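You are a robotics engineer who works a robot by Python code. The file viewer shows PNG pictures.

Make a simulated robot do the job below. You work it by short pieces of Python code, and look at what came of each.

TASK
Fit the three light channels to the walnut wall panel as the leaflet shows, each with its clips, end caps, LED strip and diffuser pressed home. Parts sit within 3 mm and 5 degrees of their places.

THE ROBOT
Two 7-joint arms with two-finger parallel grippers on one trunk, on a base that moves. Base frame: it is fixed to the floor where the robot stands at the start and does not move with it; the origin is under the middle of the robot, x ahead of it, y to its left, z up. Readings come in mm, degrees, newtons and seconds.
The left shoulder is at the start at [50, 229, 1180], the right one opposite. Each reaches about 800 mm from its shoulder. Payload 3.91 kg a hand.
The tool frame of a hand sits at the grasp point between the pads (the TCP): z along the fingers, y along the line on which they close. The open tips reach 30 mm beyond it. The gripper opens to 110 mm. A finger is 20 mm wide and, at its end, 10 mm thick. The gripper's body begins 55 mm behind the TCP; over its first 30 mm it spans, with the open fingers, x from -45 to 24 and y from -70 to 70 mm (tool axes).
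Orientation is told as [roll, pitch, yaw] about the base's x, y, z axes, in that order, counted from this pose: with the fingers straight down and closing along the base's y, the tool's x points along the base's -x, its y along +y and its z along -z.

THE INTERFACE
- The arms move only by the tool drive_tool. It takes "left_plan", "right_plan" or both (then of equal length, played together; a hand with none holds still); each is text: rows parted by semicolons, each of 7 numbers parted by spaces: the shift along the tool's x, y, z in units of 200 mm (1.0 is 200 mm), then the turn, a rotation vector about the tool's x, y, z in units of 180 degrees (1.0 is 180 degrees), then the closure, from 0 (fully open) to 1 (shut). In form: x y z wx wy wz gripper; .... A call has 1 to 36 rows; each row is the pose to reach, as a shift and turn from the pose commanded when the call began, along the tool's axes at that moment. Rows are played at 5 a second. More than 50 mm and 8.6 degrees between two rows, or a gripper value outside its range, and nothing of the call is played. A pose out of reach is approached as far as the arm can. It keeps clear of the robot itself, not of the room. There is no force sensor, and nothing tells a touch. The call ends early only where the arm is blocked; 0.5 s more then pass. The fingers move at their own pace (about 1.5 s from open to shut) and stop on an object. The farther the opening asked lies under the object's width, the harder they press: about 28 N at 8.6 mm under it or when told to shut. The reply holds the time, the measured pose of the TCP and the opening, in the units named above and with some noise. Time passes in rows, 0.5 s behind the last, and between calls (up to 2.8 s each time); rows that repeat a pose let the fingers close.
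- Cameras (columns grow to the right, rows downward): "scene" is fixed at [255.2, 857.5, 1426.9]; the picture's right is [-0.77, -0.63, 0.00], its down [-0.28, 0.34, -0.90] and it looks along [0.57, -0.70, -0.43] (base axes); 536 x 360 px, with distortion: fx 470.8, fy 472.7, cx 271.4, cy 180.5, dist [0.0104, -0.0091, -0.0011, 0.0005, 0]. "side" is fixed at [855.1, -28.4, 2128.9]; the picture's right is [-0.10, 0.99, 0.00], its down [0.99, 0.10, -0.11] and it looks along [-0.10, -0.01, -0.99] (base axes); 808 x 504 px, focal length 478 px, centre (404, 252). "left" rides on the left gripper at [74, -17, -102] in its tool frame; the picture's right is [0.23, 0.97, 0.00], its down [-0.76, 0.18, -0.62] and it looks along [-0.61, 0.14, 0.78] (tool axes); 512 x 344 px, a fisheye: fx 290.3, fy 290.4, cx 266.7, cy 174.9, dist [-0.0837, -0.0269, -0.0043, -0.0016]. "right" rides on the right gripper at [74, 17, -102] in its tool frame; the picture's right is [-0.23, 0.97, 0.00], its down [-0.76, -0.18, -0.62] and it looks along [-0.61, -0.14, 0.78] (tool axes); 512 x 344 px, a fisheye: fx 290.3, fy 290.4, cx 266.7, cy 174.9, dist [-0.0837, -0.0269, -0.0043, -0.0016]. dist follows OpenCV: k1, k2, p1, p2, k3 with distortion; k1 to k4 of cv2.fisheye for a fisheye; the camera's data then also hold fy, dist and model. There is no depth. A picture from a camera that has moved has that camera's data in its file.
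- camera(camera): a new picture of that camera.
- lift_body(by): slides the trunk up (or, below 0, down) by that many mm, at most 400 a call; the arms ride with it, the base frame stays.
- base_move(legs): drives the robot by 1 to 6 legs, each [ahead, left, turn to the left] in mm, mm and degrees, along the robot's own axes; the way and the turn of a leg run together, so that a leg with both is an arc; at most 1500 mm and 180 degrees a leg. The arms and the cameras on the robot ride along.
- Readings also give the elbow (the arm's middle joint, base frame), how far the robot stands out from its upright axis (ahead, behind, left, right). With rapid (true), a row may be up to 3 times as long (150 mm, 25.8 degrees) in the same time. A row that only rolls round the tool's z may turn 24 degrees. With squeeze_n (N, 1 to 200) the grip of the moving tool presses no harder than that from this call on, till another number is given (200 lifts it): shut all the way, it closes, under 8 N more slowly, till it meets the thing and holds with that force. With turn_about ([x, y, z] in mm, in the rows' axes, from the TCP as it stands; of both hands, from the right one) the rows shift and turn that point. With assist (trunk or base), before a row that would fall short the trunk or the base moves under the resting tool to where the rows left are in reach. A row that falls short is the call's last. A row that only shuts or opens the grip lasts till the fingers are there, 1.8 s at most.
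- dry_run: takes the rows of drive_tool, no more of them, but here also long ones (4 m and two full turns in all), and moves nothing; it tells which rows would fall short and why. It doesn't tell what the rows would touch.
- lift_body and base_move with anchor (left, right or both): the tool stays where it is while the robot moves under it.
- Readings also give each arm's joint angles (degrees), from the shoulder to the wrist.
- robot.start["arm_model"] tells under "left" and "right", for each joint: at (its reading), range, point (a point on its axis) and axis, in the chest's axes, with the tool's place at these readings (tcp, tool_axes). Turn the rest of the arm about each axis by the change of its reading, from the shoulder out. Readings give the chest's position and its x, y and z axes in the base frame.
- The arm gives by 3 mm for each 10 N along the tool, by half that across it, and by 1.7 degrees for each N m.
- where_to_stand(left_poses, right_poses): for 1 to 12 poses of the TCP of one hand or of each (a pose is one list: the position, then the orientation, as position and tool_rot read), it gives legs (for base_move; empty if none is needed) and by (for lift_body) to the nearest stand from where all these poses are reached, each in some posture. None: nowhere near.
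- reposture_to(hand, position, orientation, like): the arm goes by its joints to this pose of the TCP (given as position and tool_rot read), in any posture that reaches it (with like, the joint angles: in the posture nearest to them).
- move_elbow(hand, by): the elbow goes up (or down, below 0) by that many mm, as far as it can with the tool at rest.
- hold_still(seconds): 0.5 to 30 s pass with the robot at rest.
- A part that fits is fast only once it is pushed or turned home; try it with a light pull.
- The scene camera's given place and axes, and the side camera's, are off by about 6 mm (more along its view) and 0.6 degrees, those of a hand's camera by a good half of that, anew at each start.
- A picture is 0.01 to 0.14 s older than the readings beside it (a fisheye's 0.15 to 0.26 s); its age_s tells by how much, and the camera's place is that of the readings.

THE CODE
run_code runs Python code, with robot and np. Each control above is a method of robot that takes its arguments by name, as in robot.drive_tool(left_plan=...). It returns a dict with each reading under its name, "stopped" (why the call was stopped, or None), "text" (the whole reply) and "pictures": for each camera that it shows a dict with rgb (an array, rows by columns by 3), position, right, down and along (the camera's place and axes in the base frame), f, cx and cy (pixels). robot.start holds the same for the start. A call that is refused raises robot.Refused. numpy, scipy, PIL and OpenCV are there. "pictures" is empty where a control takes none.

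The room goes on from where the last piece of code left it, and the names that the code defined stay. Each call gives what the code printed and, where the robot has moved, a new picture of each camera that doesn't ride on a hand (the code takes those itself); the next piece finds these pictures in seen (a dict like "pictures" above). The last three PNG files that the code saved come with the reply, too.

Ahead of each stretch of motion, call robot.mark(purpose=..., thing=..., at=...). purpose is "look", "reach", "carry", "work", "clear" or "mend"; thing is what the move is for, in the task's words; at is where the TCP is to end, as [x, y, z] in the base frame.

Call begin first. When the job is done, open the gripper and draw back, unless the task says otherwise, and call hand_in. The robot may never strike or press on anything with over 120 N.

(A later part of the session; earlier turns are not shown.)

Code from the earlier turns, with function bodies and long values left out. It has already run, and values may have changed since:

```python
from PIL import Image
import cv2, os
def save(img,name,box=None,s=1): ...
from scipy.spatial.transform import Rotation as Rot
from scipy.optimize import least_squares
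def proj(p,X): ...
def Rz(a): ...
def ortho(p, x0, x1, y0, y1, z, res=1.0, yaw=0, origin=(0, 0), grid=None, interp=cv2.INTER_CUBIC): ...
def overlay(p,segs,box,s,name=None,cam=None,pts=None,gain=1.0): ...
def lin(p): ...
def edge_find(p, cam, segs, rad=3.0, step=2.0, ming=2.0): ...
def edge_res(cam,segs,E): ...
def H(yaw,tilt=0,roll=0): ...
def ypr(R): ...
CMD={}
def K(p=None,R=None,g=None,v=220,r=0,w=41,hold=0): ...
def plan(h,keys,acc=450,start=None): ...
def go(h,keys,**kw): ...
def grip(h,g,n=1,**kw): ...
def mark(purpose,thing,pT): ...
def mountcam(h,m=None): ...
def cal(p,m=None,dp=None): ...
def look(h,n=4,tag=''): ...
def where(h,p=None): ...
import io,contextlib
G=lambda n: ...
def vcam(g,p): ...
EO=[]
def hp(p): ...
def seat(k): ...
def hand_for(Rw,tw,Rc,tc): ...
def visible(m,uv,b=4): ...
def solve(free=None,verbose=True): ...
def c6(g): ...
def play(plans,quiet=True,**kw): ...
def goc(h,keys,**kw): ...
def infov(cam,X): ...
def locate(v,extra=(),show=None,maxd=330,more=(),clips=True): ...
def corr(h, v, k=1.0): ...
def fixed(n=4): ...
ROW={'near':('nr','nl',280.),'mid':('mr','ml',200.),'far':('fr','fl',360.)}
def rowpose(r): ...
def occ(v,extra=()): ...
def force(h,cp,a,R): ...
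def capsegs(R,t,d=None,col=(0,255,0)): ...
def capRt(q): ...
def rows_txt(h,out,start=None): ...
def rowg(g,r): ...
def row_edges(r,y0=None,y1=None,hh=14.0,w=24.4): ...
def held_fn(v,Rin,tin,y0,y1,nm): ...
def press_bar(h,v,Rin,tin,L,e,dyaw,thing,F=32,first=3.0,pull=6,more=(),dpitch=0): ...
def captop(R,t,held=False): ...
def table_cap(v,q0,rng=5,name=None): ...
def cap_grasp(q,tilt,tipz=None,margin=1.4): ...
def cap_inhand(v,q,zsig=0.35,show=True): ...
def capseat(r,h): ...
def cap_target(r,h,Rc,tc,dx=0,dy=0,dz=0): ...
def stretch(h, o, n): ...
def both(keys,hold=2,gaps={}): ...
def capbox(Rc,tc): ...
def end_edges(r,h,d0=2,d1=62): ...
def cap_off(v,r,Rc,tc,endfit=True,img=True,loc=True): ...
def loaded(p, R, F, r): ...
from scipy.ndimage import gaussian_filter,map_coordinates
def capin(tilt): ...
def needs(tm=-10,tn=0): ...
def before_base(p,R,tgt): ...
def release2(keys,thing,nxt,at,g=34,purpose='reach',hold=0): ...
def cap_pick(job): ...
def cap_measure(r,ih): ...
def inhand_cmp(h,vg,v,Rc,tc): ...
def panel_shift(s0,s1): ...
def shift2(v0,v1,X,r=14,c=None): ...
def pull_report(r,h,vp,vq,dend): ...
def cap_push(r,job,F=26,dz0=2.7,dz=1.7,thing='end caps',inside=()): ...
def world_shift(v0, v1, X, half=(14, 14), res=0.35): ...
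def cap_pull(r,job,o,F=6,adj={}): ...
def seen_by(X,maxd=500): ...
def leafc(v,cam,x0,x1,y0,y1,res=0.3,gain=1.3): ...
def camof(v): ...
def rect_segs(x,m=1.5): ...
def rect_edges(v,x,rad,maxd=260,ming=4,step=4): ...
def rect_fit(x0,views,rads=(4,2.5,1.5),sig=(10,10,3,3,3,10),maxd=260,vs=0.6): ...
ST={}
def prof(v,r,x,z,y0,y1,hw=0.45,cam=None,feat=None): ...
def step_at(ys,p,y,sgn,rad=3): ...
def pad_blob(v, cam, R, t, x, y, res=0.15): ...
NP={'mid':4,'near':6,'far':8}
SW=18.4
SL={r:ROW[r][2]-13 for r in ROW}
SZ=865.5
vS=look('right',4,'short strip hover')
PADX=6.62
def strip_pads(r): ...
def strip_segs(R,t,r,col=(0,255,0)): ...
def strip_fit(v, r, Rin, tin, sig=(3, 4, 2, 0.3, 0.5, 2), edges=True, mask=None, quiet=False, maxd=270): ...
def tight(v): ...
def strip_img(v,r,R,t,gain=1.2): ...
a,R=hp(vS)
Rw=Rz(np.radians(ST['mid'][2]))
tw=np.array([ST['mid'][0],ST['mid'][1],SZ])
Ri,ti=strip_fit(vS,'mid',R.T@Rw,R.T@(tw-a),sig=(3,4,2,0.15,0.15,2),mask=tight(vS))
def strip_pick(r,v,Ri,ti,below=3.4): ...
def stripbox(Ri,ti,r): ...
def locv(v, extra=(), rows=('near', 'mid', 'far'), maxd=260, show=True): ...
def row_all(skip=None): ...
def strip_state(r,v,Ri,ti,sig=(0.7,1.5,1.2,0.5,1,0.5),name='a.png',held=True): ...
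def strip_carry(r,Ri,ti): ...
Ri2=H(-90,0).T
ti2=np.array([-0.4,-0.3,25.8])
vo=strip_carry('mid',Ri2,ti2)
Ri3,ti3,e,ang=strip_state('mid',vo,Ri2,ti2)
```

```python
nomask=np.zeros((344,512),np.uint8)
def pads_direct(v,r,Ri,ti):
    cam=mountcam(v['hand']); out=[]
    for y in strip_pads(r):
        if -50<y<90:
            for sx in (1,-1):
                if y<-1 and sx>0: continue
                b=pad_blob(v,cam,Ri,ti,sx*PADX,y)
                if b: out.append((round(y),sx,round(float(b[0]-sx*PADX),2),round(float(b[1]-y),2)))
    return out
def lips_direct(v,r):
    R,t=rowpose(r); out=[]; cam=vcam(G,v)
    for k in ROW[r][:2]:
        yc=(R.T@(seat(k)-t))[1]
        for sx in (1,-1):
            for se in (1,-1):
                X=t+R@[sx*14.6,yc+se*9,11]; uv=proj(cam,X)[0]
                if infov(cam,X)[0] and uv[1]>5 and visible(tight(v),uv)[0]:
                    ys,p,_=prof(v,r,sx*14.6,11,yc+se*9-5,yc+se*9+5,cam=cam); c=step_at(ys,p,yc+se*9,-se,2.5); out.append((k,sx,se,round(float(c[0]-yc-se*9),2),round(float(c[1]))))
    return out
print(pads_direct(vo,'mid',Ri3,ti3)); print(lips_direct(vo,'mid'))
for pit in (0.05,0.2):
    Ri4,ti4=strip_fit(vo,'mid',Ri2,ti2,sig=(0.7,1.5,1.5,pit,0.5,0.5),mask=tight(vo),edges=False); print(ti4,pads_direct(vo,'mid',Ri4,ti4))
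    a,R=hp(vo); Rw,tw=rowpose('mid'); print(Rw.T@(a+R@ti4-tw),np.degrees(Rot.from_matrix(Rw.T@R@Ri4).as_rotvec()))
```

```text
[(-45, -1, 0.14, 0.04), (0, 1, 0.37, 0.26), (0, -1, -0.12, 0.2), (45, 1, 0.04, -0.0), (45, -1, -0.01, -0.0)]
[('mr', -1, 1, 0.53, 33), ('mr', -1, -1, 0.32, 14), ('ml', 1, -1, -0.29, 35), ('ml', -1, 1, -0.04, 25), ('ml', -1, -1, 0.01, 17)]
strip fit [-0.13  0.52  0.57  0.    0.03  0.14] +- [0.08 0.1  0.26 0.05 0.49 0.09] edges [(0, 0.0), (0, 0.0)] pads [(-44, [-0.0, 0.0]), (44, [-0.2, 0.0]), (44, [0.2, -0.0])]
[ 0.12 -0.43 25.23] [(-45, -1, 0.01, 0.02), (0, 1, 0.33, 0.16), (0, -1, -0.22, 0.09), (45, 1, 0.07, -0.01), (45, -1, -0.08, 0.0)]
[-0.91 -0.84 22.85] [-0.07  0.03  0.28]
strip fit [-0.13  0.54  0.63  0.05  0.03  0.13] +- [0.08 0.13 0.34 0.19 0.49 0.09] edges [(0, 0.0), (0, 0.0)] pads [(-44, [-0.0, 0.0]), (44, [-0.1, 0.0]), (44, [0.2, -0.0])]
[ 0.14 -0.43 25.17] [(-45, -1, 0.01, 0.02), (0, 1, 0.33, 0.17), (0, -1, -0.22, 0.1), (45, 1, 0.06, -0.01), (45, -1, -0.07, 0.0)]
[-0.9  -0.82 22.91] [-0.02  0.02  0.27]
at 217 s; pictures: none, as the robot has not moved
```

```python
def strip_measure(r,v,Ri,ti,name='a.png'):
    Ri,ti=strip_fit(v,r,Ri,ti,sig=(0.7,1.5,1.2,0.08,0.5,0.08),mask=tight(v),edges=False); hb=stripbox(Ri,ti,r)
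    locate(v,hb,clips=False,more=[row_edges(x) for x in ROW if x!=r],maxd=260); a,R=locv(v,hb); Rw,tw=rowpose(r)
    e=Rw.T@(a+R@ti-tw); ang=np.degrees(Rot.from_matrix(Rw.T@R@Ri).as_rotvec()); tip=(a+30*R[:,2]-tw)[2]
    print('strip top in row frame',e.round(2),'angles',ang.round(2),'| in hand',ti.round(2),'tips z',round(tip,2)); print('  own lips',lips_direct(v,r),'pads',pads_direct(v,r,Ri,ti))
    cam=vcam(G,v); L=ROW[r][2]; y1=min(L/2,(Rw.T@(cam['position']-tw))[1]+10); P=lambda *p:tw+Rw@np.array(p,float)
    segs=strip_segs(R@Ri,a+R@ti,r)+[(P(sx*12.2,-min(L/2,120),14),P(sx*12.2,y1,14),(0,255,255)) for sx in (1,-1)]
    save(np.hstack([overlay(v,s,(190,0,370,230),4,cam=cam,gain=1.2) for s in (segs,[])]),name); return Ri,ti,e,ang,tip
def nudge(h,d,dyaw=0,v=15,hold=2,g=None):
    return go(h,[K(CMD[h][0]+np.asarray(d,float),Rz(np.radians(dyaw))@CMD[h][1],g=g,v=v,hold=hold)])
nudge('right',[0.9,0.77,14.7-18.08],-0.17)
vo2=look('right',6,'mid strip low'); Ri5,ti5,e,ang,tip=strip_measure('mid',vo2,Ri2,np.array([0.12,-0.43,25.2]))
```

```text
strip fit [-0.02 -0.02 -0.04  0.02  0.08  0.06] +- [0.08 0.12 0.28 0.08 0.5  0.07] edges [(0, 0.0), (0, 0.0)] pads [(-44, [-0.1, 0.1]), (44, [-0.1, 0.1]), (44, [0.2, -0.2])]
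dp64 [ 0.03  0.    0.08 -0.02 -0.01 -0.02] +- [0.11 0.6  0.13 0.06 0.05 0.05]
  pts [] edges [(18, 0.35, 0.11), (21, -0.26, 0.06), (30, 0.17, 0.29), (33, -0.16, 0.15)]
  lips dp64 [ 0.04 -0.93  0.06 -0.02  0.    0.  ] +- [0.11 0.17 0.12 0.06 0.05 0.05] [('nr', 1, 0.2, 18.4), ('fr', -1, -0.08, 18.2)]
strip top in row frame [ 0.39  0.2  18.96] angles [-0.05  0.05  0.2 ] | in hand [ 0.1  -0.45 25.24] tips z 14.2
  own lips [('mr', -1, 1, 0.57, 31), ('mr', -1, -1, 0.98, 20), ('ml', 1, -1, -0.22, 43), ('ml', -1, 1, -0.0, 27), ('ml', -1, -1, -0.41, 17)] pads [(-45, -1, 0.07, 0.03), (0, 1, 0.07, 0.31), (0, -1, -0.18, 0.26), (45, 1, 0.05, 0.04), (45, -1, -0.1, -0.06)]
at 217 s; pictures: scene, side, a.png
```

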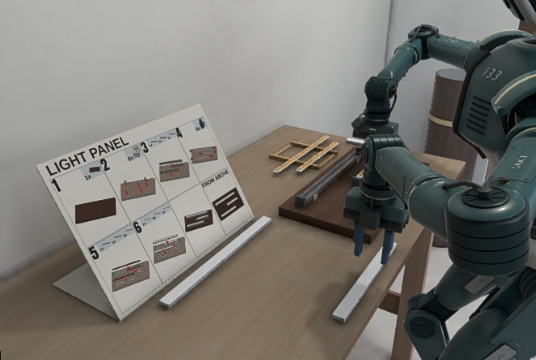

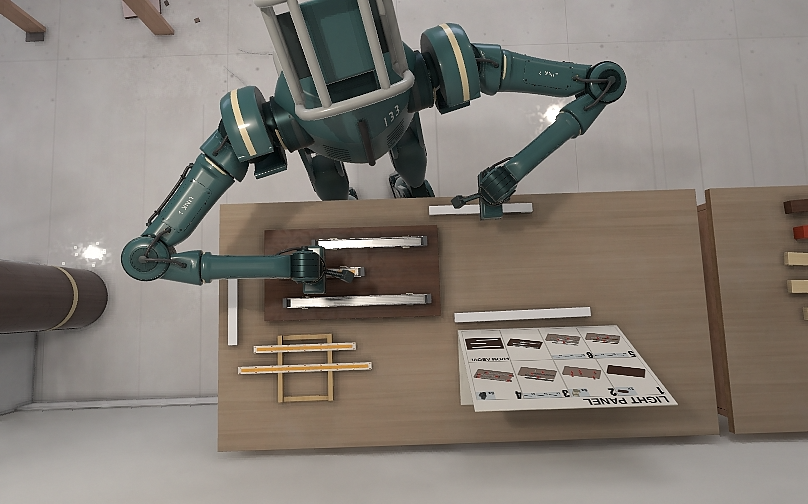

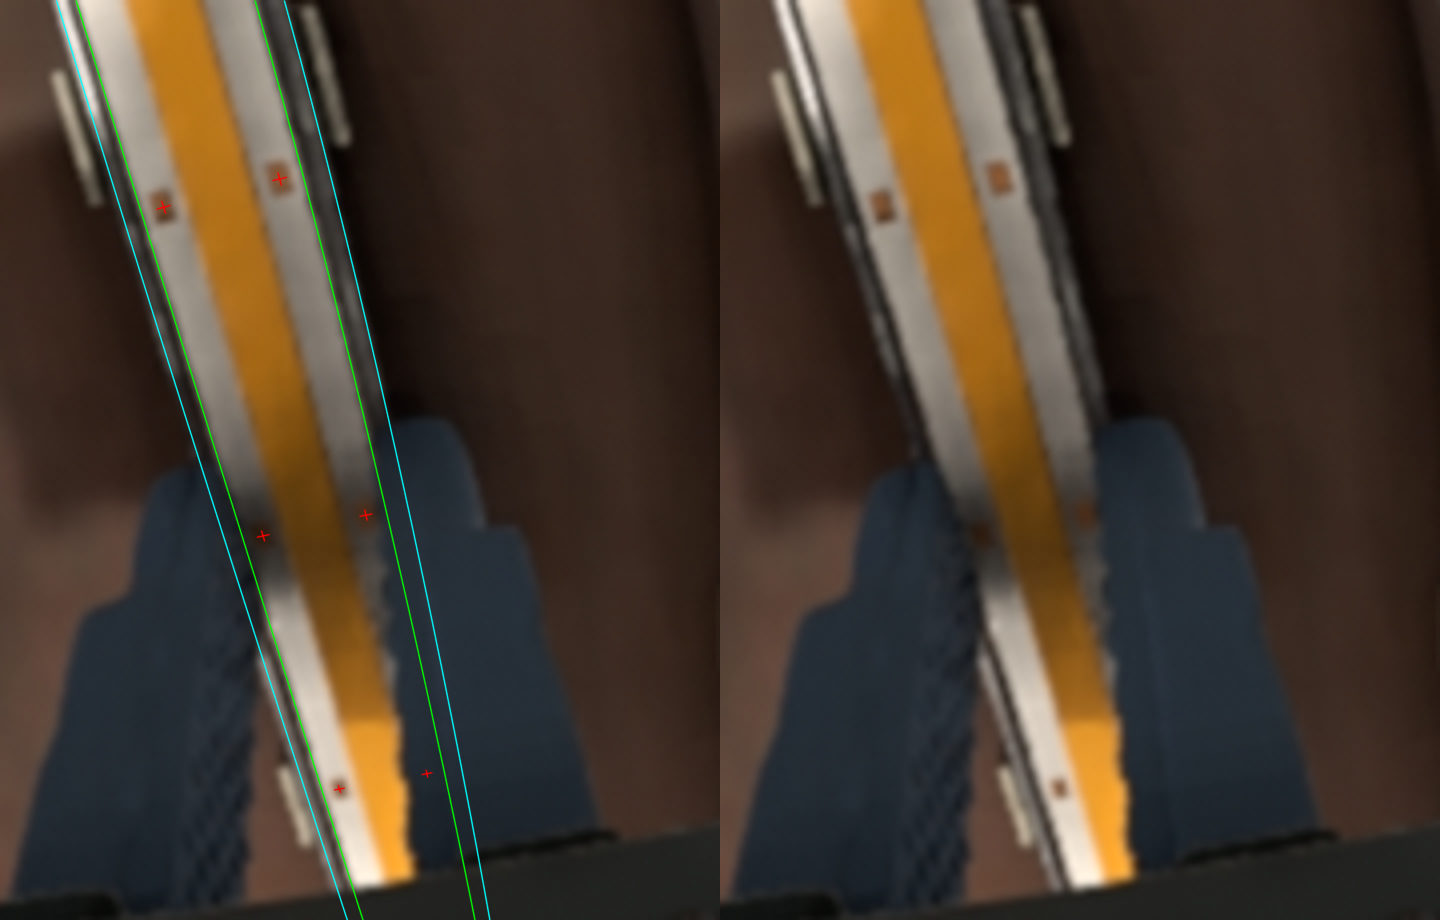

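```python
mark('clear','LED strip',CMD['right'][0]); grip('right',24.0,3)
def strip_lying(r,v,z0=5.0,name='a.png',loc=True):
    if loc: locate(v,(),clips=False,more=row_all(),maxd=260); locv(v)
    a,R=hp(v); Rw,tw=rowpose(r)
    Ri,ti=strip_fit(v,r,R.T@Rw,R.T@(tw+[0,0,z0]-a),sig=(1.5,1.5,4,1.0,3,0.5),mask=tight(v),edges=False)
    e=Rw.T@(a+R@ti-tw); ang=np.degrees(Rot.from_matrix(Rw.T@R@Ri).as_rotvec()); print('strip top in row frame',e.round(2),'angles',ang.round(2),'tips',(Rw.T@(a+30*R[:,2]-tw)).round(2),'gap',v['gap'])
    print('  pads against the nominal',pads_direct(v,r,R.T@Rw,R.T@(tw+[0,0,z0]-a)))
    cam=vcam(G,v); L=ROW[r][2]; y1=min(L/2,(Rw.T@(cam['position']-tw))[1]+10); P=lambda *p:tw+Rw@np.array(p,float)
    segs=strip_segs(R@Ri,a+R@ti,r)+[(P(sx*12.2,-min(L/2,120),14),P(sx*12.2,y1,14),(0,255,255)) for sx in (1,-1)]
    save(np.hstack([overlay(v,s,(190,0,370,230),4,cam=cam,gain=1.5) for s in (segs,[])]),name); return e,ang
vd=look('right',6,'mid strip dropped'); e,ang=strip_lying('mid',vd)
s5=fixed(4)[0]; save(ortho(dict(cal(s5),flt=s5['flt']),720,800,-480,-220,885,0.2,grid=20),'c.png')
```

```text
dp65 [-0.19  0.    0.38  0.01  0.03  0.02] +- [0.09 0.6  0.12 0.06 0.05 0.05]
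  pts [] edges [(18, 0.33, 0.12), (21, -0.32, 0.1), (31, -0.0, 0.31), (25, 0.32, 0.4), (33, -0.26, 0.13)]
  lips dp65 [-0.15 -0.31  0.32  0.02  0.06  0.05] +- [0.08 0.14 0.12 0.06 0.05 0.05] [('nr', 1, 0.24, 18.2), ('ml', -1, 0.03, 18.1), ('fr', -1, -0.25, 18.2)]
strip fit [-0.48 -0.76 -0.19  0.5   0.71 -0.62] +- [0.08 0.19 0.44 0.4  1.14 0.09] edges [(0, 0.0), (0, 0.0)] pads [(-44, [0.1, 0.0]), (0, [0.0, 0.0]), (0, [-0.1, -0.0]), (44, [-0.0, -0.0]), (44, [0.0, -0.0])]
strip top in row frame [-0.48 -0.76  4.81] angles [ 0.5   0.71 -0.62] tips [ 0.4   0.55 14.14] gap 24.2
  pads against the nominal [(-45, -1, -0.92, -0.25), (0, 1, -0.46, -0.68), (0, -1, -0.43, -0.64), (45, 1, 0.02, -0.87), (45, -1, -0.07, -0.75)]
at 218 s; pictures: scene, side, a.png, c.png
```

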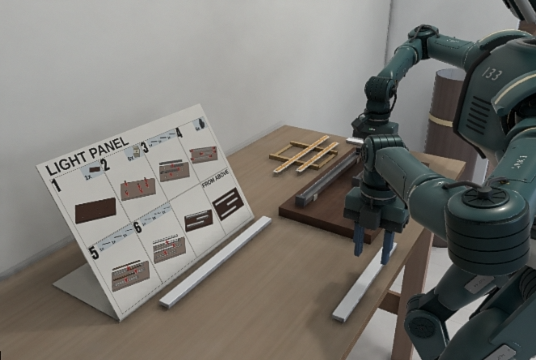

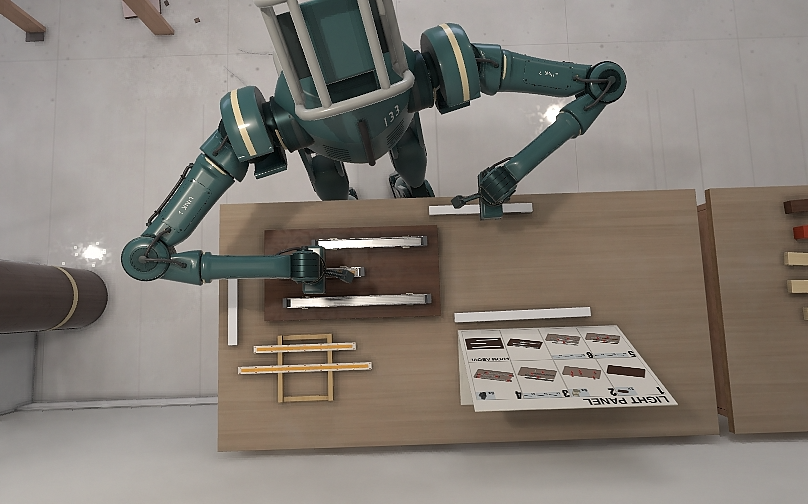

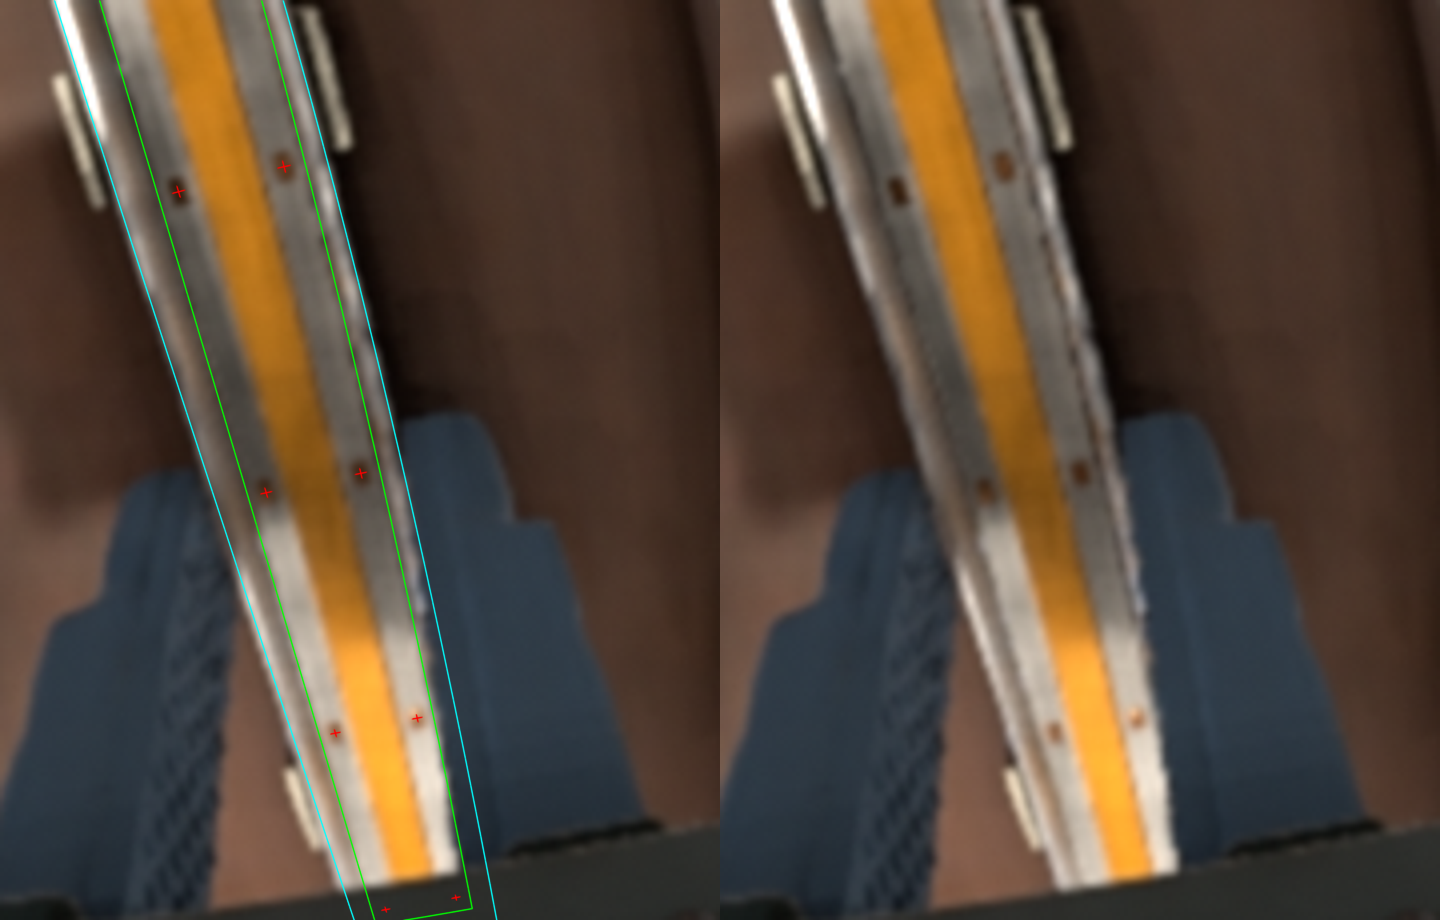

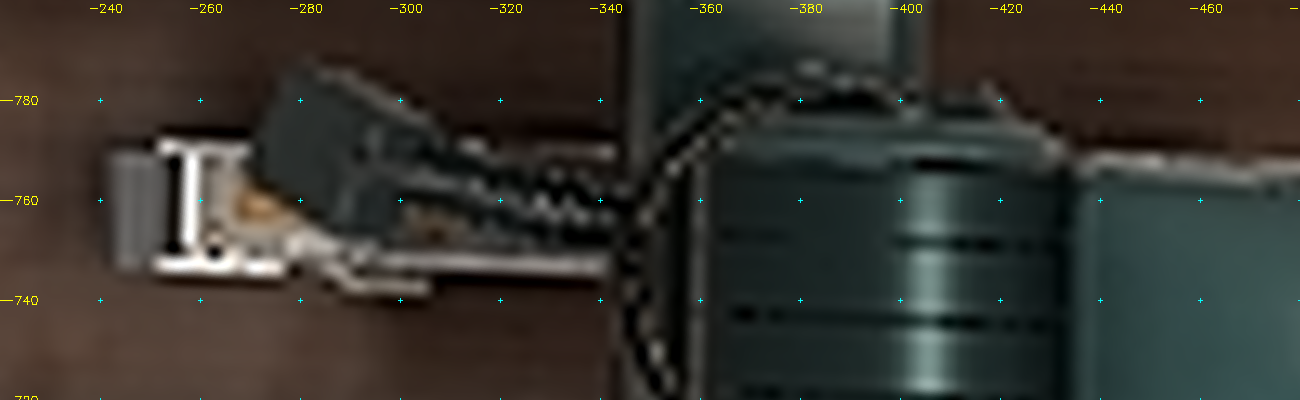

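```python
def finger_at(r,y,z,gap):
    # TCP pose that puts the camera-side fingertip on the row's centre line
    Rw,tw=rowpose(r); R=H(-90+np.degrees(Rot.from_matrix(Rw).as_rotvec())[2],0); f=np.array([0,gap/2+5-0.4,30.]); return tw+Rw@[0,y,z]-R@f,R,R@f
def strip_press(r,v,ztop,F=28,y=0):
    cp,cR=corr('right',v); p,R,f=finger_at(r,y,ztop,v['gap']); a,_=hp(v); p3,R3=loaded(p,R,[0,0,-F],f); z0=a[2]
    mark('work','LED strip',p)
    go('right',[K(cp([a[0]-3,a[1],z0+2.5]),cR(R),v=40,r=2),K(cp([p[0],p[1],z0+2.5]),None,v=50,r=2.5),K(cp(p+[0,0,1]),None,v=30,r=1),K(cp(p3),cR(R3),v=20,hold=2)])
    vp=look('right',6,r+' strip pressed'); e,ang=strip_lying(r,vp); a,R_=hp(vp); Rw,tw=rowpose(r)
    print('  fingertip',(Rw.T@(a+R_@(R.T@f)-tw)).round(2),'force',force('right',cp,a,R_).round(1)); return vp,cp,cR
vp,cp,cR=strip_press('mid',vd,6.2)
```

```text
dp66 [-0.27  0.   -0.53  0.02  0.09  0.02] +- [0.07 0.6  0.11 0.06 0.05 0.05]
  pts [] edges [(18, 0.4, 0.13), (21, -0.34, 0.05), (6, -0.37, 0.23), (28, 0.04, 0.51), (33, 0.33, 0.27), (38, -0.42, 0.31)]
  lips dp66 [-0.29 -1.51 -0.53  0.02  0.09  0.02] +- [0.07 0.2  0.11 0.06 0.05 0.05] []
strip fit [-0.16 -0.06 -0.65  0.09 -6.66 -0.66] +- [0.5  0.3  1.63 0.98 4.3  0.65] edges [(0, 0.0), (0, 0.0)] pads [(44, [-0.0, -0.2]), (44, [0.0, 0.2])]
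strip top in row frame [-0.16 -0.06  4.35] angles [ 0.09 -6.66 -0.66] tips [-16.3   -0.63   5.15] gap 23.8
  pads against the nominal [(-45, -1, -1.28, 0.26), (0, 1, 1.58, 1.12), (0, -1, -0.45, 0.74), (45, 1, 0.3, -0.29), (45, -1, 0.47, 0.38)]
  fingertip [ 0.4  -0.6   5.17] force [ -2.4   5.1 -24.5]
at 220 s; pictures: scene, side, a.png
```

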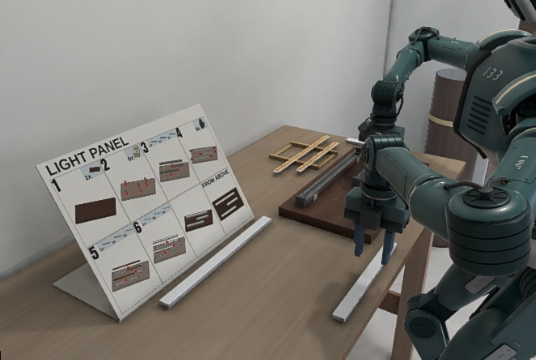

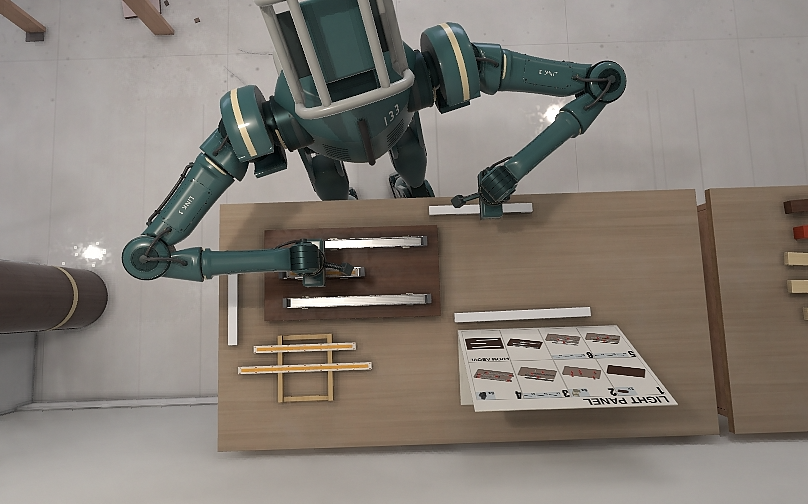

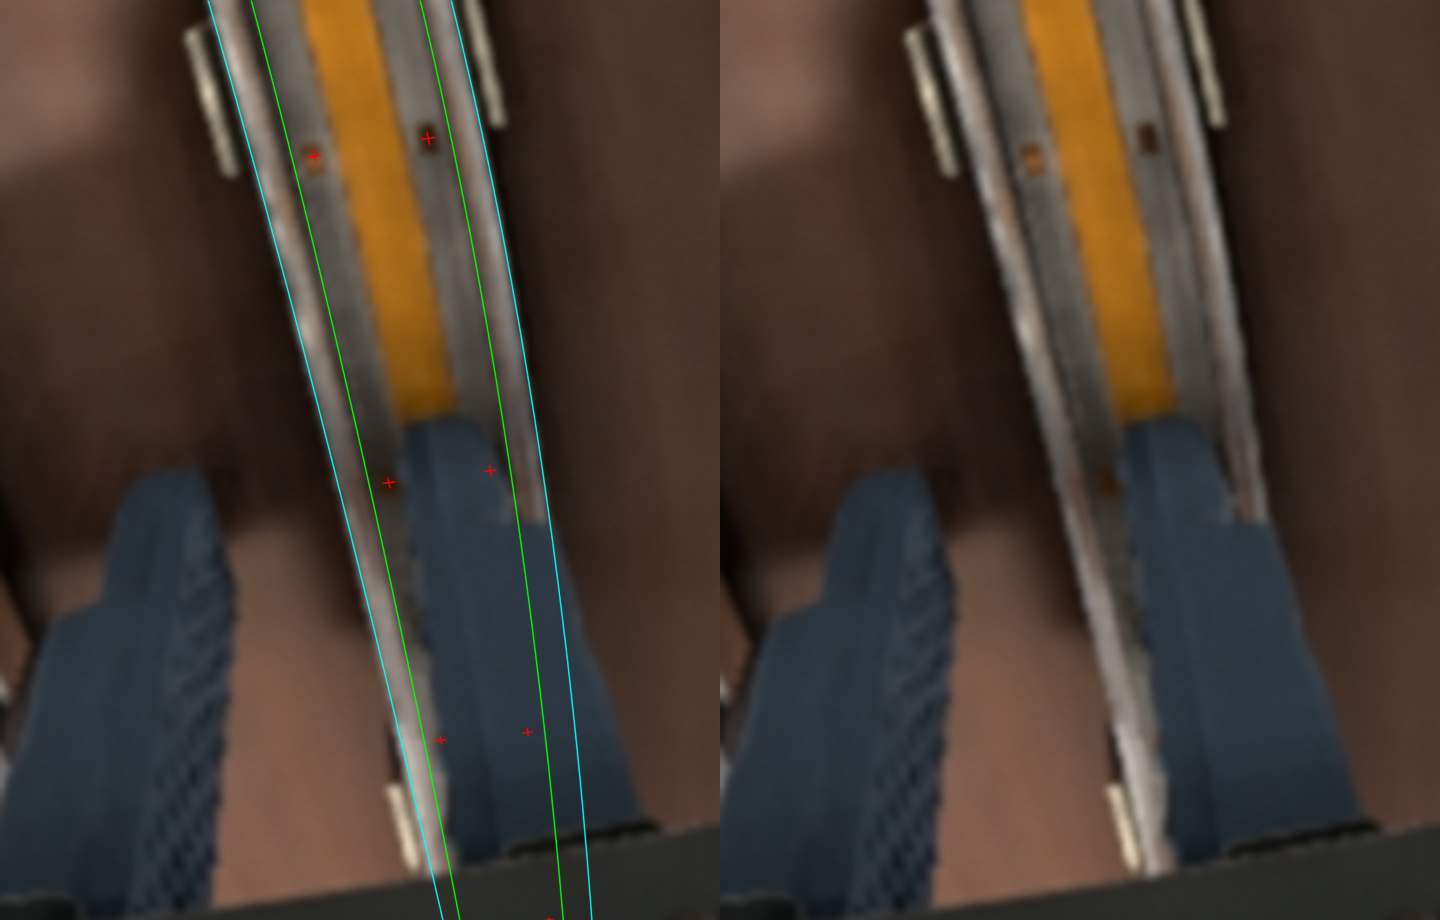

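```python
def band_line(r,v,ys,zb=5.8):
    R,t=rowpose(r); cam=vcam(G,v); img=lin(v).astype(float); f=(img[:,:,0]-img[:,:,2])/(img.mean(2)+10); g=img.mean(2); out=[]; m=tight(v)
    for y in ys:
        def pr(im,z,xs): return np.mean([map_coordinates(im,proj(cam,np.stack([xs,np.full_like(xs,y+d),np.full_like(xs,z)],1)@R.T+t)[:,::-1].T,order=1,mode='nearest') for d in (-3,-1.5,0,1.5,3)],0)
        xs=np.arange(-16,16,0.1); p=pr(f,zb,xs); b=[step_at(xs,p,-4,1,2.5)[0],step_at(xs,p,4,-1,2.5)[0]]
        p=pr(g,14,xs); w=[step_at(xs,p,-12,1,1.5)[0],step_at(xs,p,12,-1,1.5)[0]]
        ok=visible(m,proj(cam,np.array([[-5,y,zb],[5,y,zb]])@R.T+t)).all()
        if ok: out.append((y,round(float(np.mean(b)),2),round(float(b[1]-b[0]),2),round(float(np.mean(w)),2),round(float(w[1]-w[0]),1)))
    print(v['tag'],'(y, band centre, width, walls centre, width)',out); return out
band_line('mid',vd,(-55,-35,-15,15,30,45,60)); band_line('mid',vp,(15,30,45,60))
print(lips_direct(vd,'mid')); print(lips_direct(vp,'mid'))
Rw,tw=rowpose('mid')
save(np.vstack([ortho(dict(vcam(G,v),flt=v['flt']*1.7),-18,18,-70,70,tw[2]+4.5,0.095,yaw=np.radians(-0.59),origin=tw[:2],grid=10) for v in (vd,vp)]),'a.png')
```

```text
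mid strip dropped (y, band centre, width, walls centre, width) [(-55, -1.07, 7.2, 0.03, 25.2), (-35, -0.8, 7.55, -1.59, 22.5), (-15, -0.48, 7.24, -0.79, 24.0), (15, -0.36, 7.73, -0.08, 24.7), (30, -0.15, 7.69, -0.06, 24.3), (45, 0.03, 7.57, -0.1, 24.6), (60, 0.2, 7.66, -0.04, 24.6)]
mid strip pressed (y, band centre, width, walls centre, width) [(15, -0.11, 7.39, -0.14, 24.4), (30, 0.1, 7.69, -0.08, 24.5), (45, 0.29, 7.51, -0.06, 24.4), (60, 0.45, 7.85, -0.03, 24.3)]
[('mr', -1, 1, 0.59, 36), ('ml', 1, -1, -0.34, 56), ('ml', -1, 1, 0.08, 39), ('ml', -1, -1, -0.01, 25)]
[('mr', -1, 1, 0.83, 35), ('ml', 1, -1, -0.07, 42), ('ml', -1, 1, 0.37, 36), ('ml', -1, -1, 0.0, 28)]
at 220 s; pictures: a.png
```

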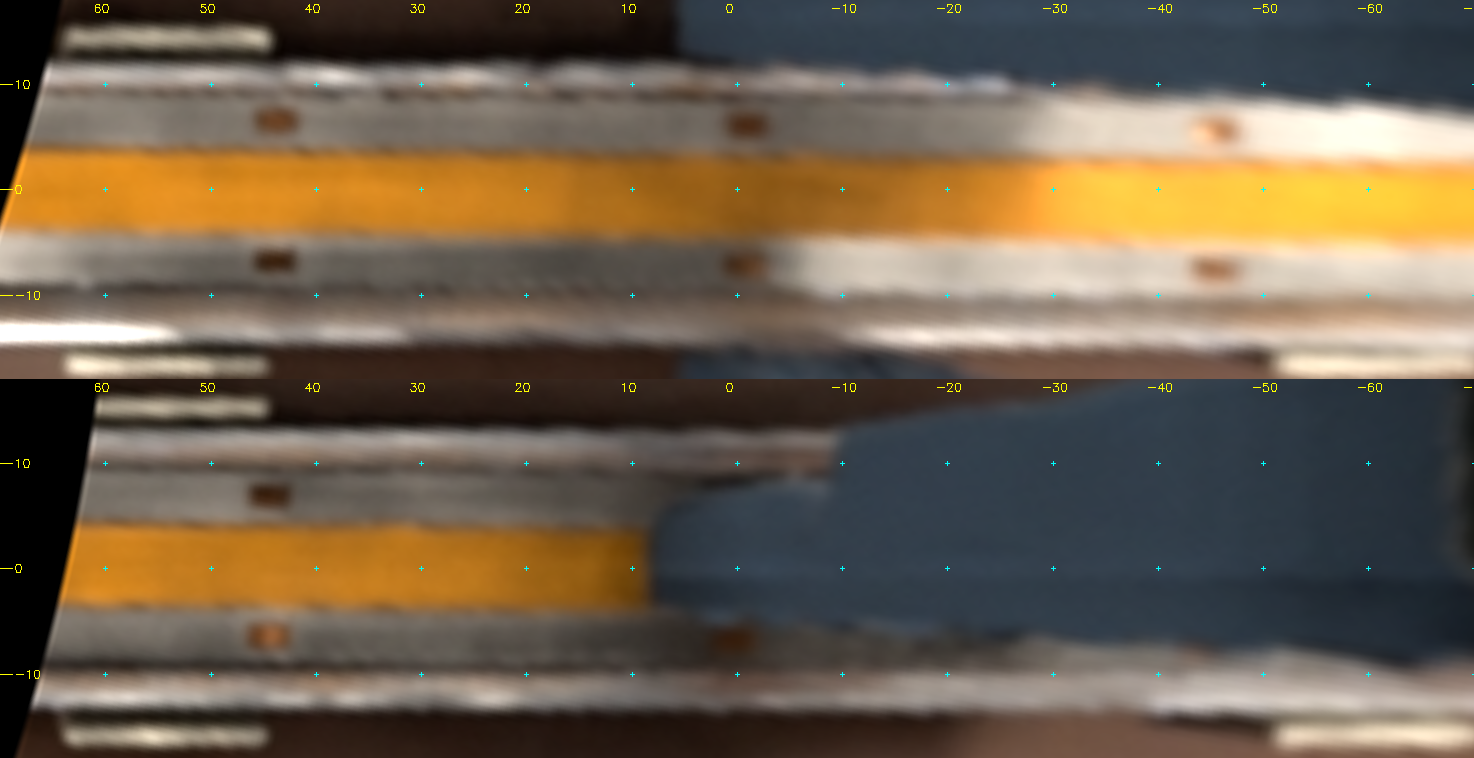

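```python
a,R=hp(vd); p,Rf,f=finger_at('mid',0,19,24)
mark('clear','LED strip',a+[0,0,8])
go('right',[K(cp(p),cR(Rf),v=60,r=4),K(cp(a+[0,0,8]),None,v=60,hold=2)])
va=look('right',6,'mid strip after'); e,ang=strip_lying('mid',va); band_line('mid',va,(-55,-35,-15,15,30,45,60)); print(lips_direct(va,'mid'))
save(np.vstack([ortho(dict(vcam(G,v),flt=v['flt']*1.5),-18,18,-85,70,tw[2]+4.0,0.105,yaw=np.radians(-0.59),origin=tw[:2],grid=10) for v in (vd,vp,va)]),'b.png')
```

```text
dp67 [-0.9   0.01 -0.78 -0.    0.02  0.02] +- [0.09 0.6  0.13 0.06 0.05 0.05]
  pts [] edges [(18, 0.34, 0.1), (21, -0.2, 0.04), (29, 0.03, 0.39), (26, 0.24, 0.44), (34, -0.29, 0.15)]
  lips dp67 [-0.87 -0.66 -0.76 -0.01  0.03  0.05] +- [0.09 0.13 0.12 0.05 0.05 0.05] [('nr', 1, 0.21, 17.8), ('mr', -1, 0.24, 18.0), ('ml', -1, -0.16, 18.4), ('fr', -1, -0.16, 18.4)]
strip fit [-0.37 -0.64 -1.72 -0.28  0.31 -0.62] +- [0.09 0.19 0.5  0.47 1.35 0.11] edges [(0, 0.0), (0, 0.0)] pads [(-44, [-0.1, -0.1]), (0, [-0.0, 0.1]), (0, [0.3, 0.1]), (44, [-0.2, -0.1]), (44, [0.1, -0.0])]
strip top in row frame [-0.37 -0.64  3.28] angles [-0.28  0.31 -0.62] tips [-0.44  0.3  21.59] gap 24.2
  pads against the nominal [(-45, -1, -0.59, 0.52), (0, 1, -0.23, 0.17), (0, -1, -0.29, 0.35), (45, 1, 0.33, -0.45), (45, -1, 0.36, -0.21)]
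mid strip after (y, band centre, width, walls centre, width) [(-55, -0.77, 7.16, -1.14, 22.5), (-35, -0.5, 7.49, -1.56, 22.3), (-15, -0.2, 7.33, -1.52, 22.4), (15, -0.07, 7.66, -0.09, 24.7), (30, 0.13, 7.66, -0.08, 24.7), (45, 0.32, 7.46, -0.02, 24.5), (60, 0.56, 7.61, -0.04, 24.5)]
[('mr', -1, 1, 0.22, 32), ('mr', -1, -1, 0.27, 19), ('ml', 1, -1, -0.37, 52), ('ml', -1, 1, 0.04, 36), ('ml', -1, -1, -0.35, 39)]
at 221 s; pictures: scene, side, a.png, b.png
```

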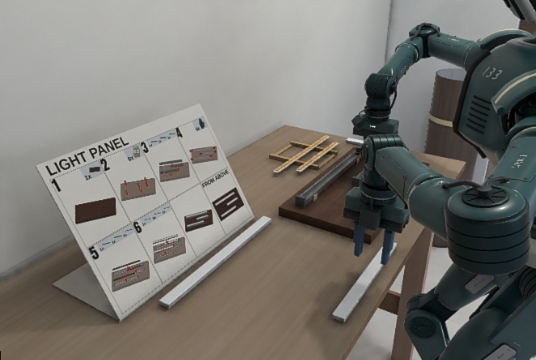

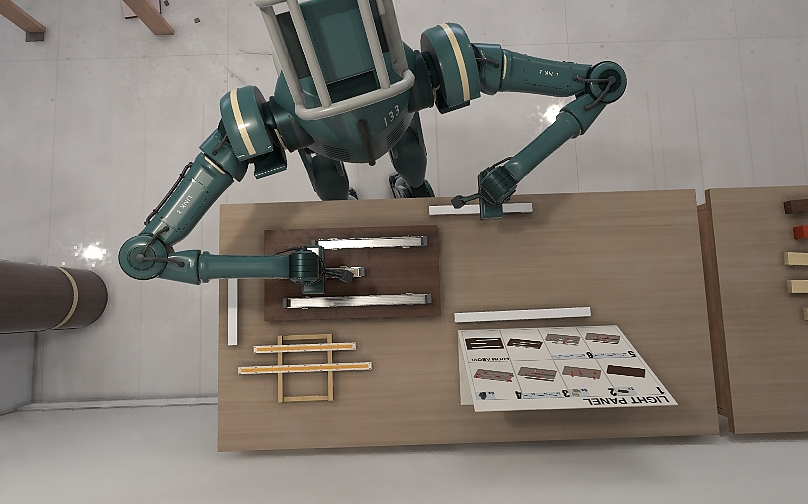

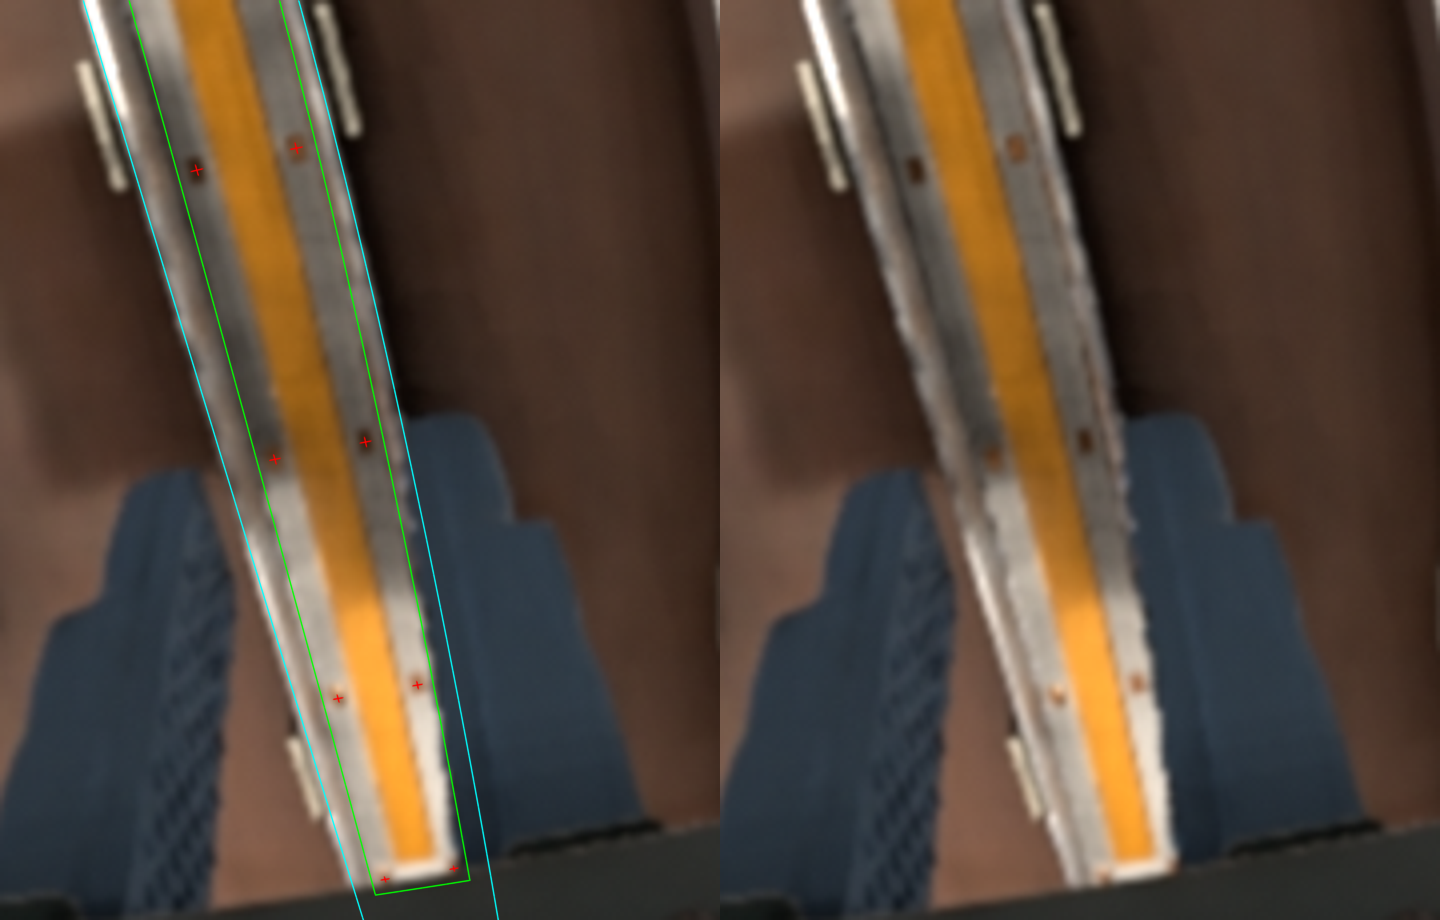

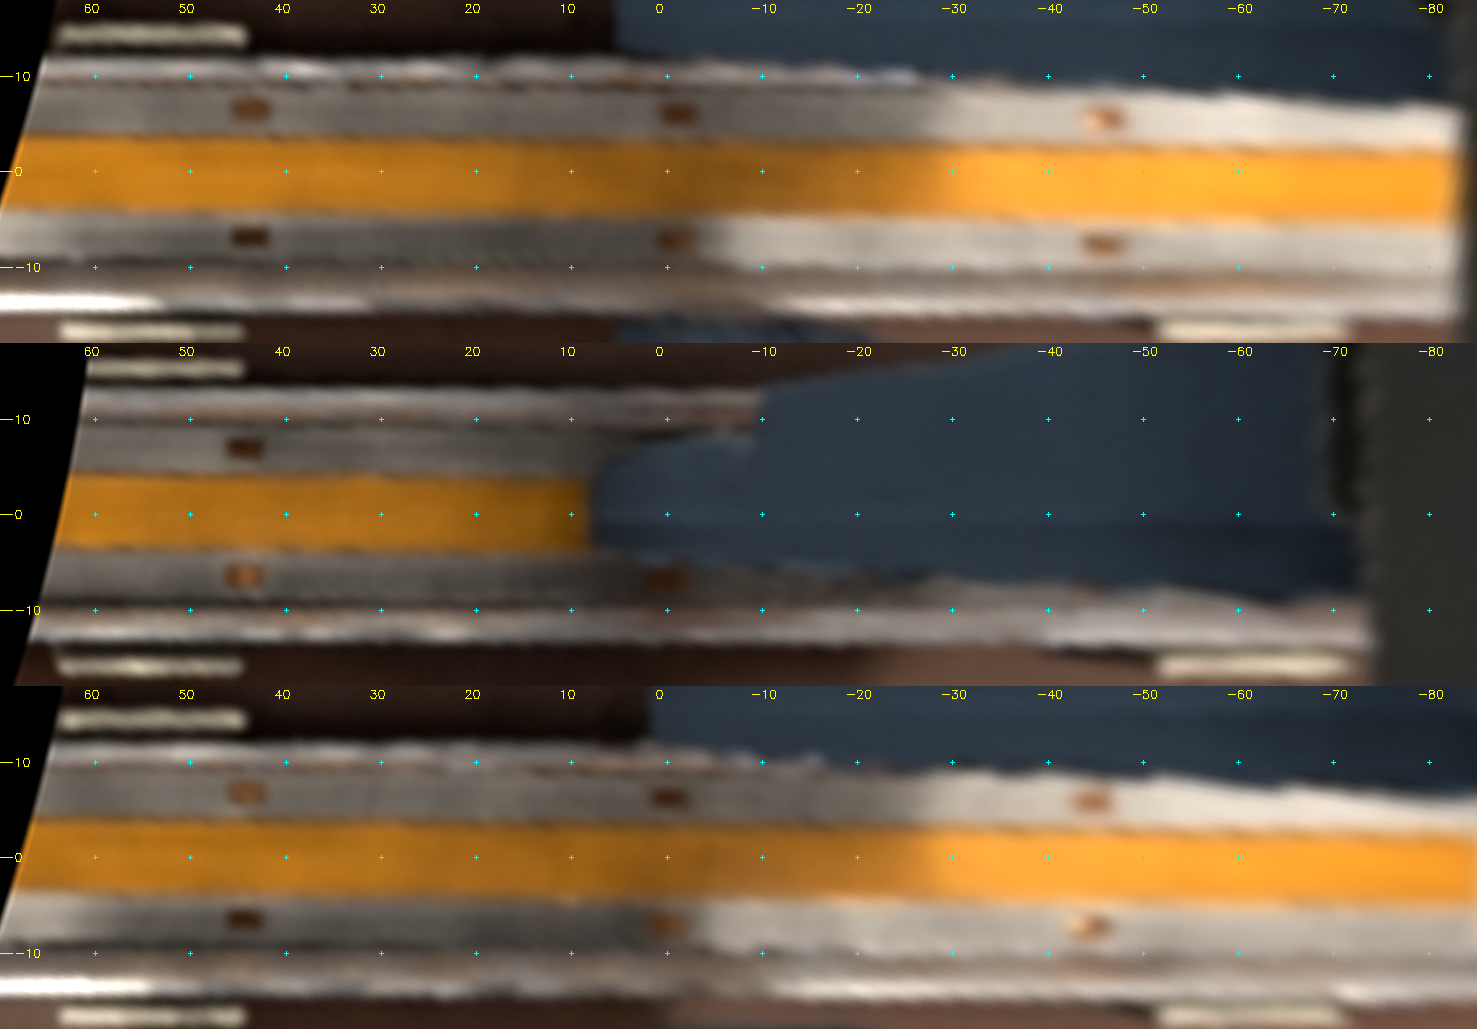

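```python
s6=fixed(10)[0]
cam=cal(s6); c=proj(cam,[758,-262,884])[0]; print(c)
box=(int(c[0])-12,int(c[1])-9,int(c[0])+10,int(c[1])+9)
save(np.hstack([np.array(Image.fromarray(np.clip(s['flt'],0,255).astype(np.uint8)).crop(box).resize((22*32,18*32),Image.NEAREST)) for s in (s5,s6)]),'a.png')
np.set_printoptions(linewidth=200)
for s in (s5,s6): print(s['flt'][int(c[1])-4:int(c[1])+6,int(c[0])-5:int(c[0])+7,2].round(0).astype(int))
Rw,tw=rowpose('mid')
for v in (vd,va):
    cam=vcam(G,v); print(v['tag'],(Rw.T@(cam['position']-tw)).round(1))
    print([(round(y),sx,np.round(np.array(pad_blob(v,cam,Rw,tw+[0,0,4.0],sx*PADX,y) or (np.nan,np.nan))-[sx*PADX,y],2).tolist()) for y in (44.75,0,-44.75) for sx in (1,-1)])
```

```text
[356.45 271.27]
[[186 232 255 175 245 250 239 255 255 204  79  94]
 [116 128  88 173 181   0 182 122   2  58  85  88]
 [113 126 122 122 106 153 100 255  22  70  92  89]
 [120 126 130 127 128  65 108 251  21  66  94  89]
 [ 95  78  74  61 128 130 110 253  21  67  93  88]
 [ 38  97  99  67 121 120 100 255  21  70  92  89]
 [ 28  11  36  88 130 121 101 255  20  71  90  86]
 [ 43  38  19  79 121 118 105 255  16  67  92  88]
 [ 46  43  28  58 139  81  84 255   8  60  94  98]
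 [ 45  46  29 140 141 141 156 144 163 207  21  24]]
[[255 255 255 223 238 243 255 255 255 201  83  93]
 [111 113 100 193 188 169 183 128  28  64  86  90]
 [184 182 190 101  97 142  66 224  24  68  94  89]
 [105 105 115 117 126 129  83 222  26  66  94  89]
 [ 94  82  79  66 108 132 119 212  25  70  94  89]
 [ 43  98  98  79 102 126 107 219  25  70  93  87]
 [ 30  11  54  77 100 127 103 222  22  68  93  87]
 [ 44  34   0 148 114 112  81 255  19  67  92  88]
 [ 46  34  62 159 130 156  73 229   4  61  96  98]
 [ 46  33 135 138 124 125 216 133 174 207  17  21]]
mid strip dropped [ 16.8  72.4 144.5]
[(45, 1, [-0.06, -1.08]), (45, -1, [-0.23, -0.95]), (0, 1, [-0.54, -1.2]), (0, -1, [-0.6, -1.15]), (-45, 1, [-0.95, -1.71]), (-45, -1, [-1.1, -1.09])]
mid strip after [ 16.2  71.5 152.3]
[(45, 1, [0.27, -0.63]), (45, -1, [0.2, -0.4]), (0, 1, [-0.29, -0.31]), (0, -1, [-0.43, -0.09]), (-45, 1, [-0.68, -0.1]), (-45, -1, [-0.75, -0.27])]
at 221 s; pictures: a.png
```

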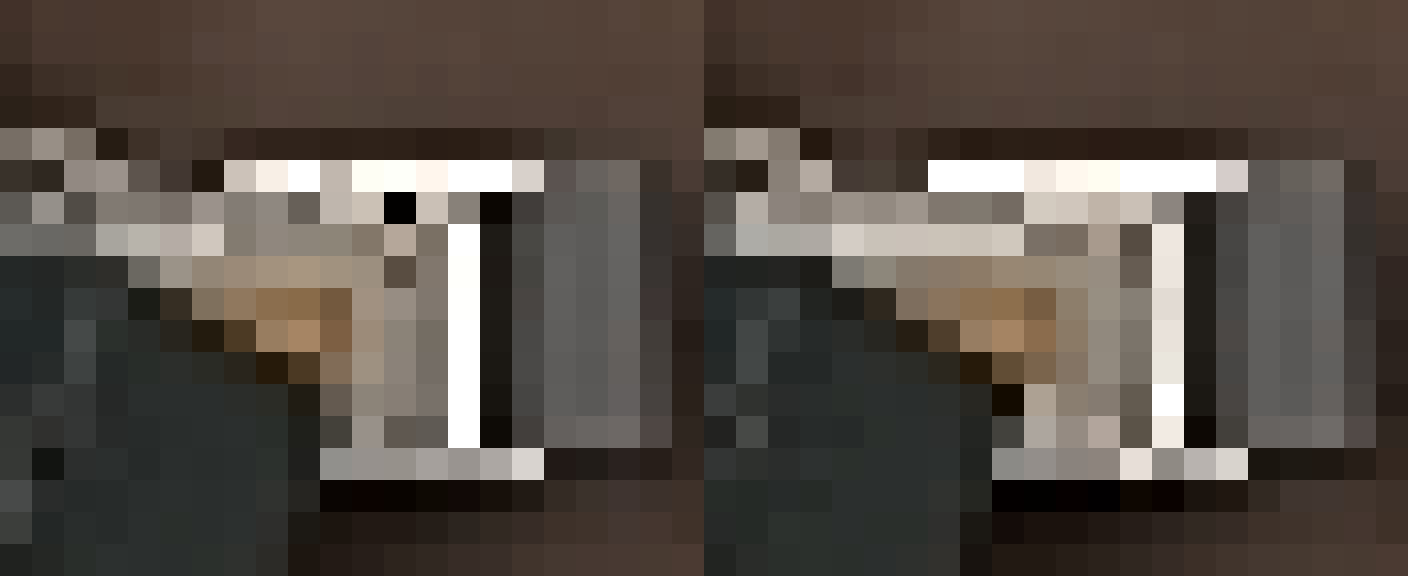

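```python
def strip_drag(r,v,y=0,ztop=5.35,F=6,du=3.0,approach=True):
    cp,cR=corr('right',v); p,R,f=finger_at(r,y,ztop,v['gap']); a,_=hp(v); p3,R3=loaded(p,R,[0,0,-F],f); Rw=rowpose(r)[0]
    mark('work','LED strip',p)
    keys=[K(cp([p[0],p[1],p[2]+12]),cR(R),v=60,r=4)] if approach else []
    keys+=[K(cp(p3),cR(R3),v=35)]
    o=plan('right',keys); o+=plan('right',[K(cp(p3+du*Rw[:,0]),None,v=10,hold=2)],start=o[-1][:2]); play({'right':o})
    vq=look('right',6,r+' strip dragged'); locate(vq,(),clips=False,more=row_all(),maxd=260); a,R_=hp(vq); Rw,tw=rowpose(r)
    print('  fingertip',(Rw.T@(a+R_@(R.T@f)-tw)).round(2),'force',force('right',cp,a,R_).round(1)); band_line(r,vq,(y+15,y+30,y+45,y+60),zb=5.3); return vq,cp,cR
vq,cp,cR=strip_drag('mid',va)
band_line('mid',vp,(15,30,45,60),zb=5.3)
save(np.vstack([ortho(dict(vcam(G,v),flt=v['flt']*1.5),-18,18,-85,70,tw[2]+4.0,0.105,yaw=np.radians(-0.59),origin=tw[:2],grid=10) for v in (vp,vq)]),'b.png')
```

```text
dp68 [-0.51  0.01 -0.28  0.01  0.05  0.03] +- [0.08 0.6  0.11 0.06 0.05 0.05]
  pts [] edges [(18, 0.52, 0.09), (21, -0.24, 0.04), (6, -0.22, 0.25), (29, -0.01, 0.44), (32, 0.27, 0.3), (37, -0.41, 0.35)]
  fingertip [1.1  1.62 5.48] force [ 13.3 -10.   -6.2]
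mid strip dragged (y, band centre, width, walls centre, width) [(15, -0.12, 7.47, -0.13, 24.5), (30, 0.11, 7.78, -0.04, 24.5), (45, 0.27, 7.43, -0.05, 24.4), (60, 0.47, 7.86, 0.01, 24.3)]
mid strip pressed (y, band centre, width, walls centre, width) [(15, -0.1, 7.43, -0.14, 24.4), (30, 0.11, 7.73, -0.08, 24.5), (45, 0.29, 7.53, -0.06, 24.4), (60, 0.46, 7.89, -0.03, 24.3)]
at 223 s; pictures: scene, side, b.png
```

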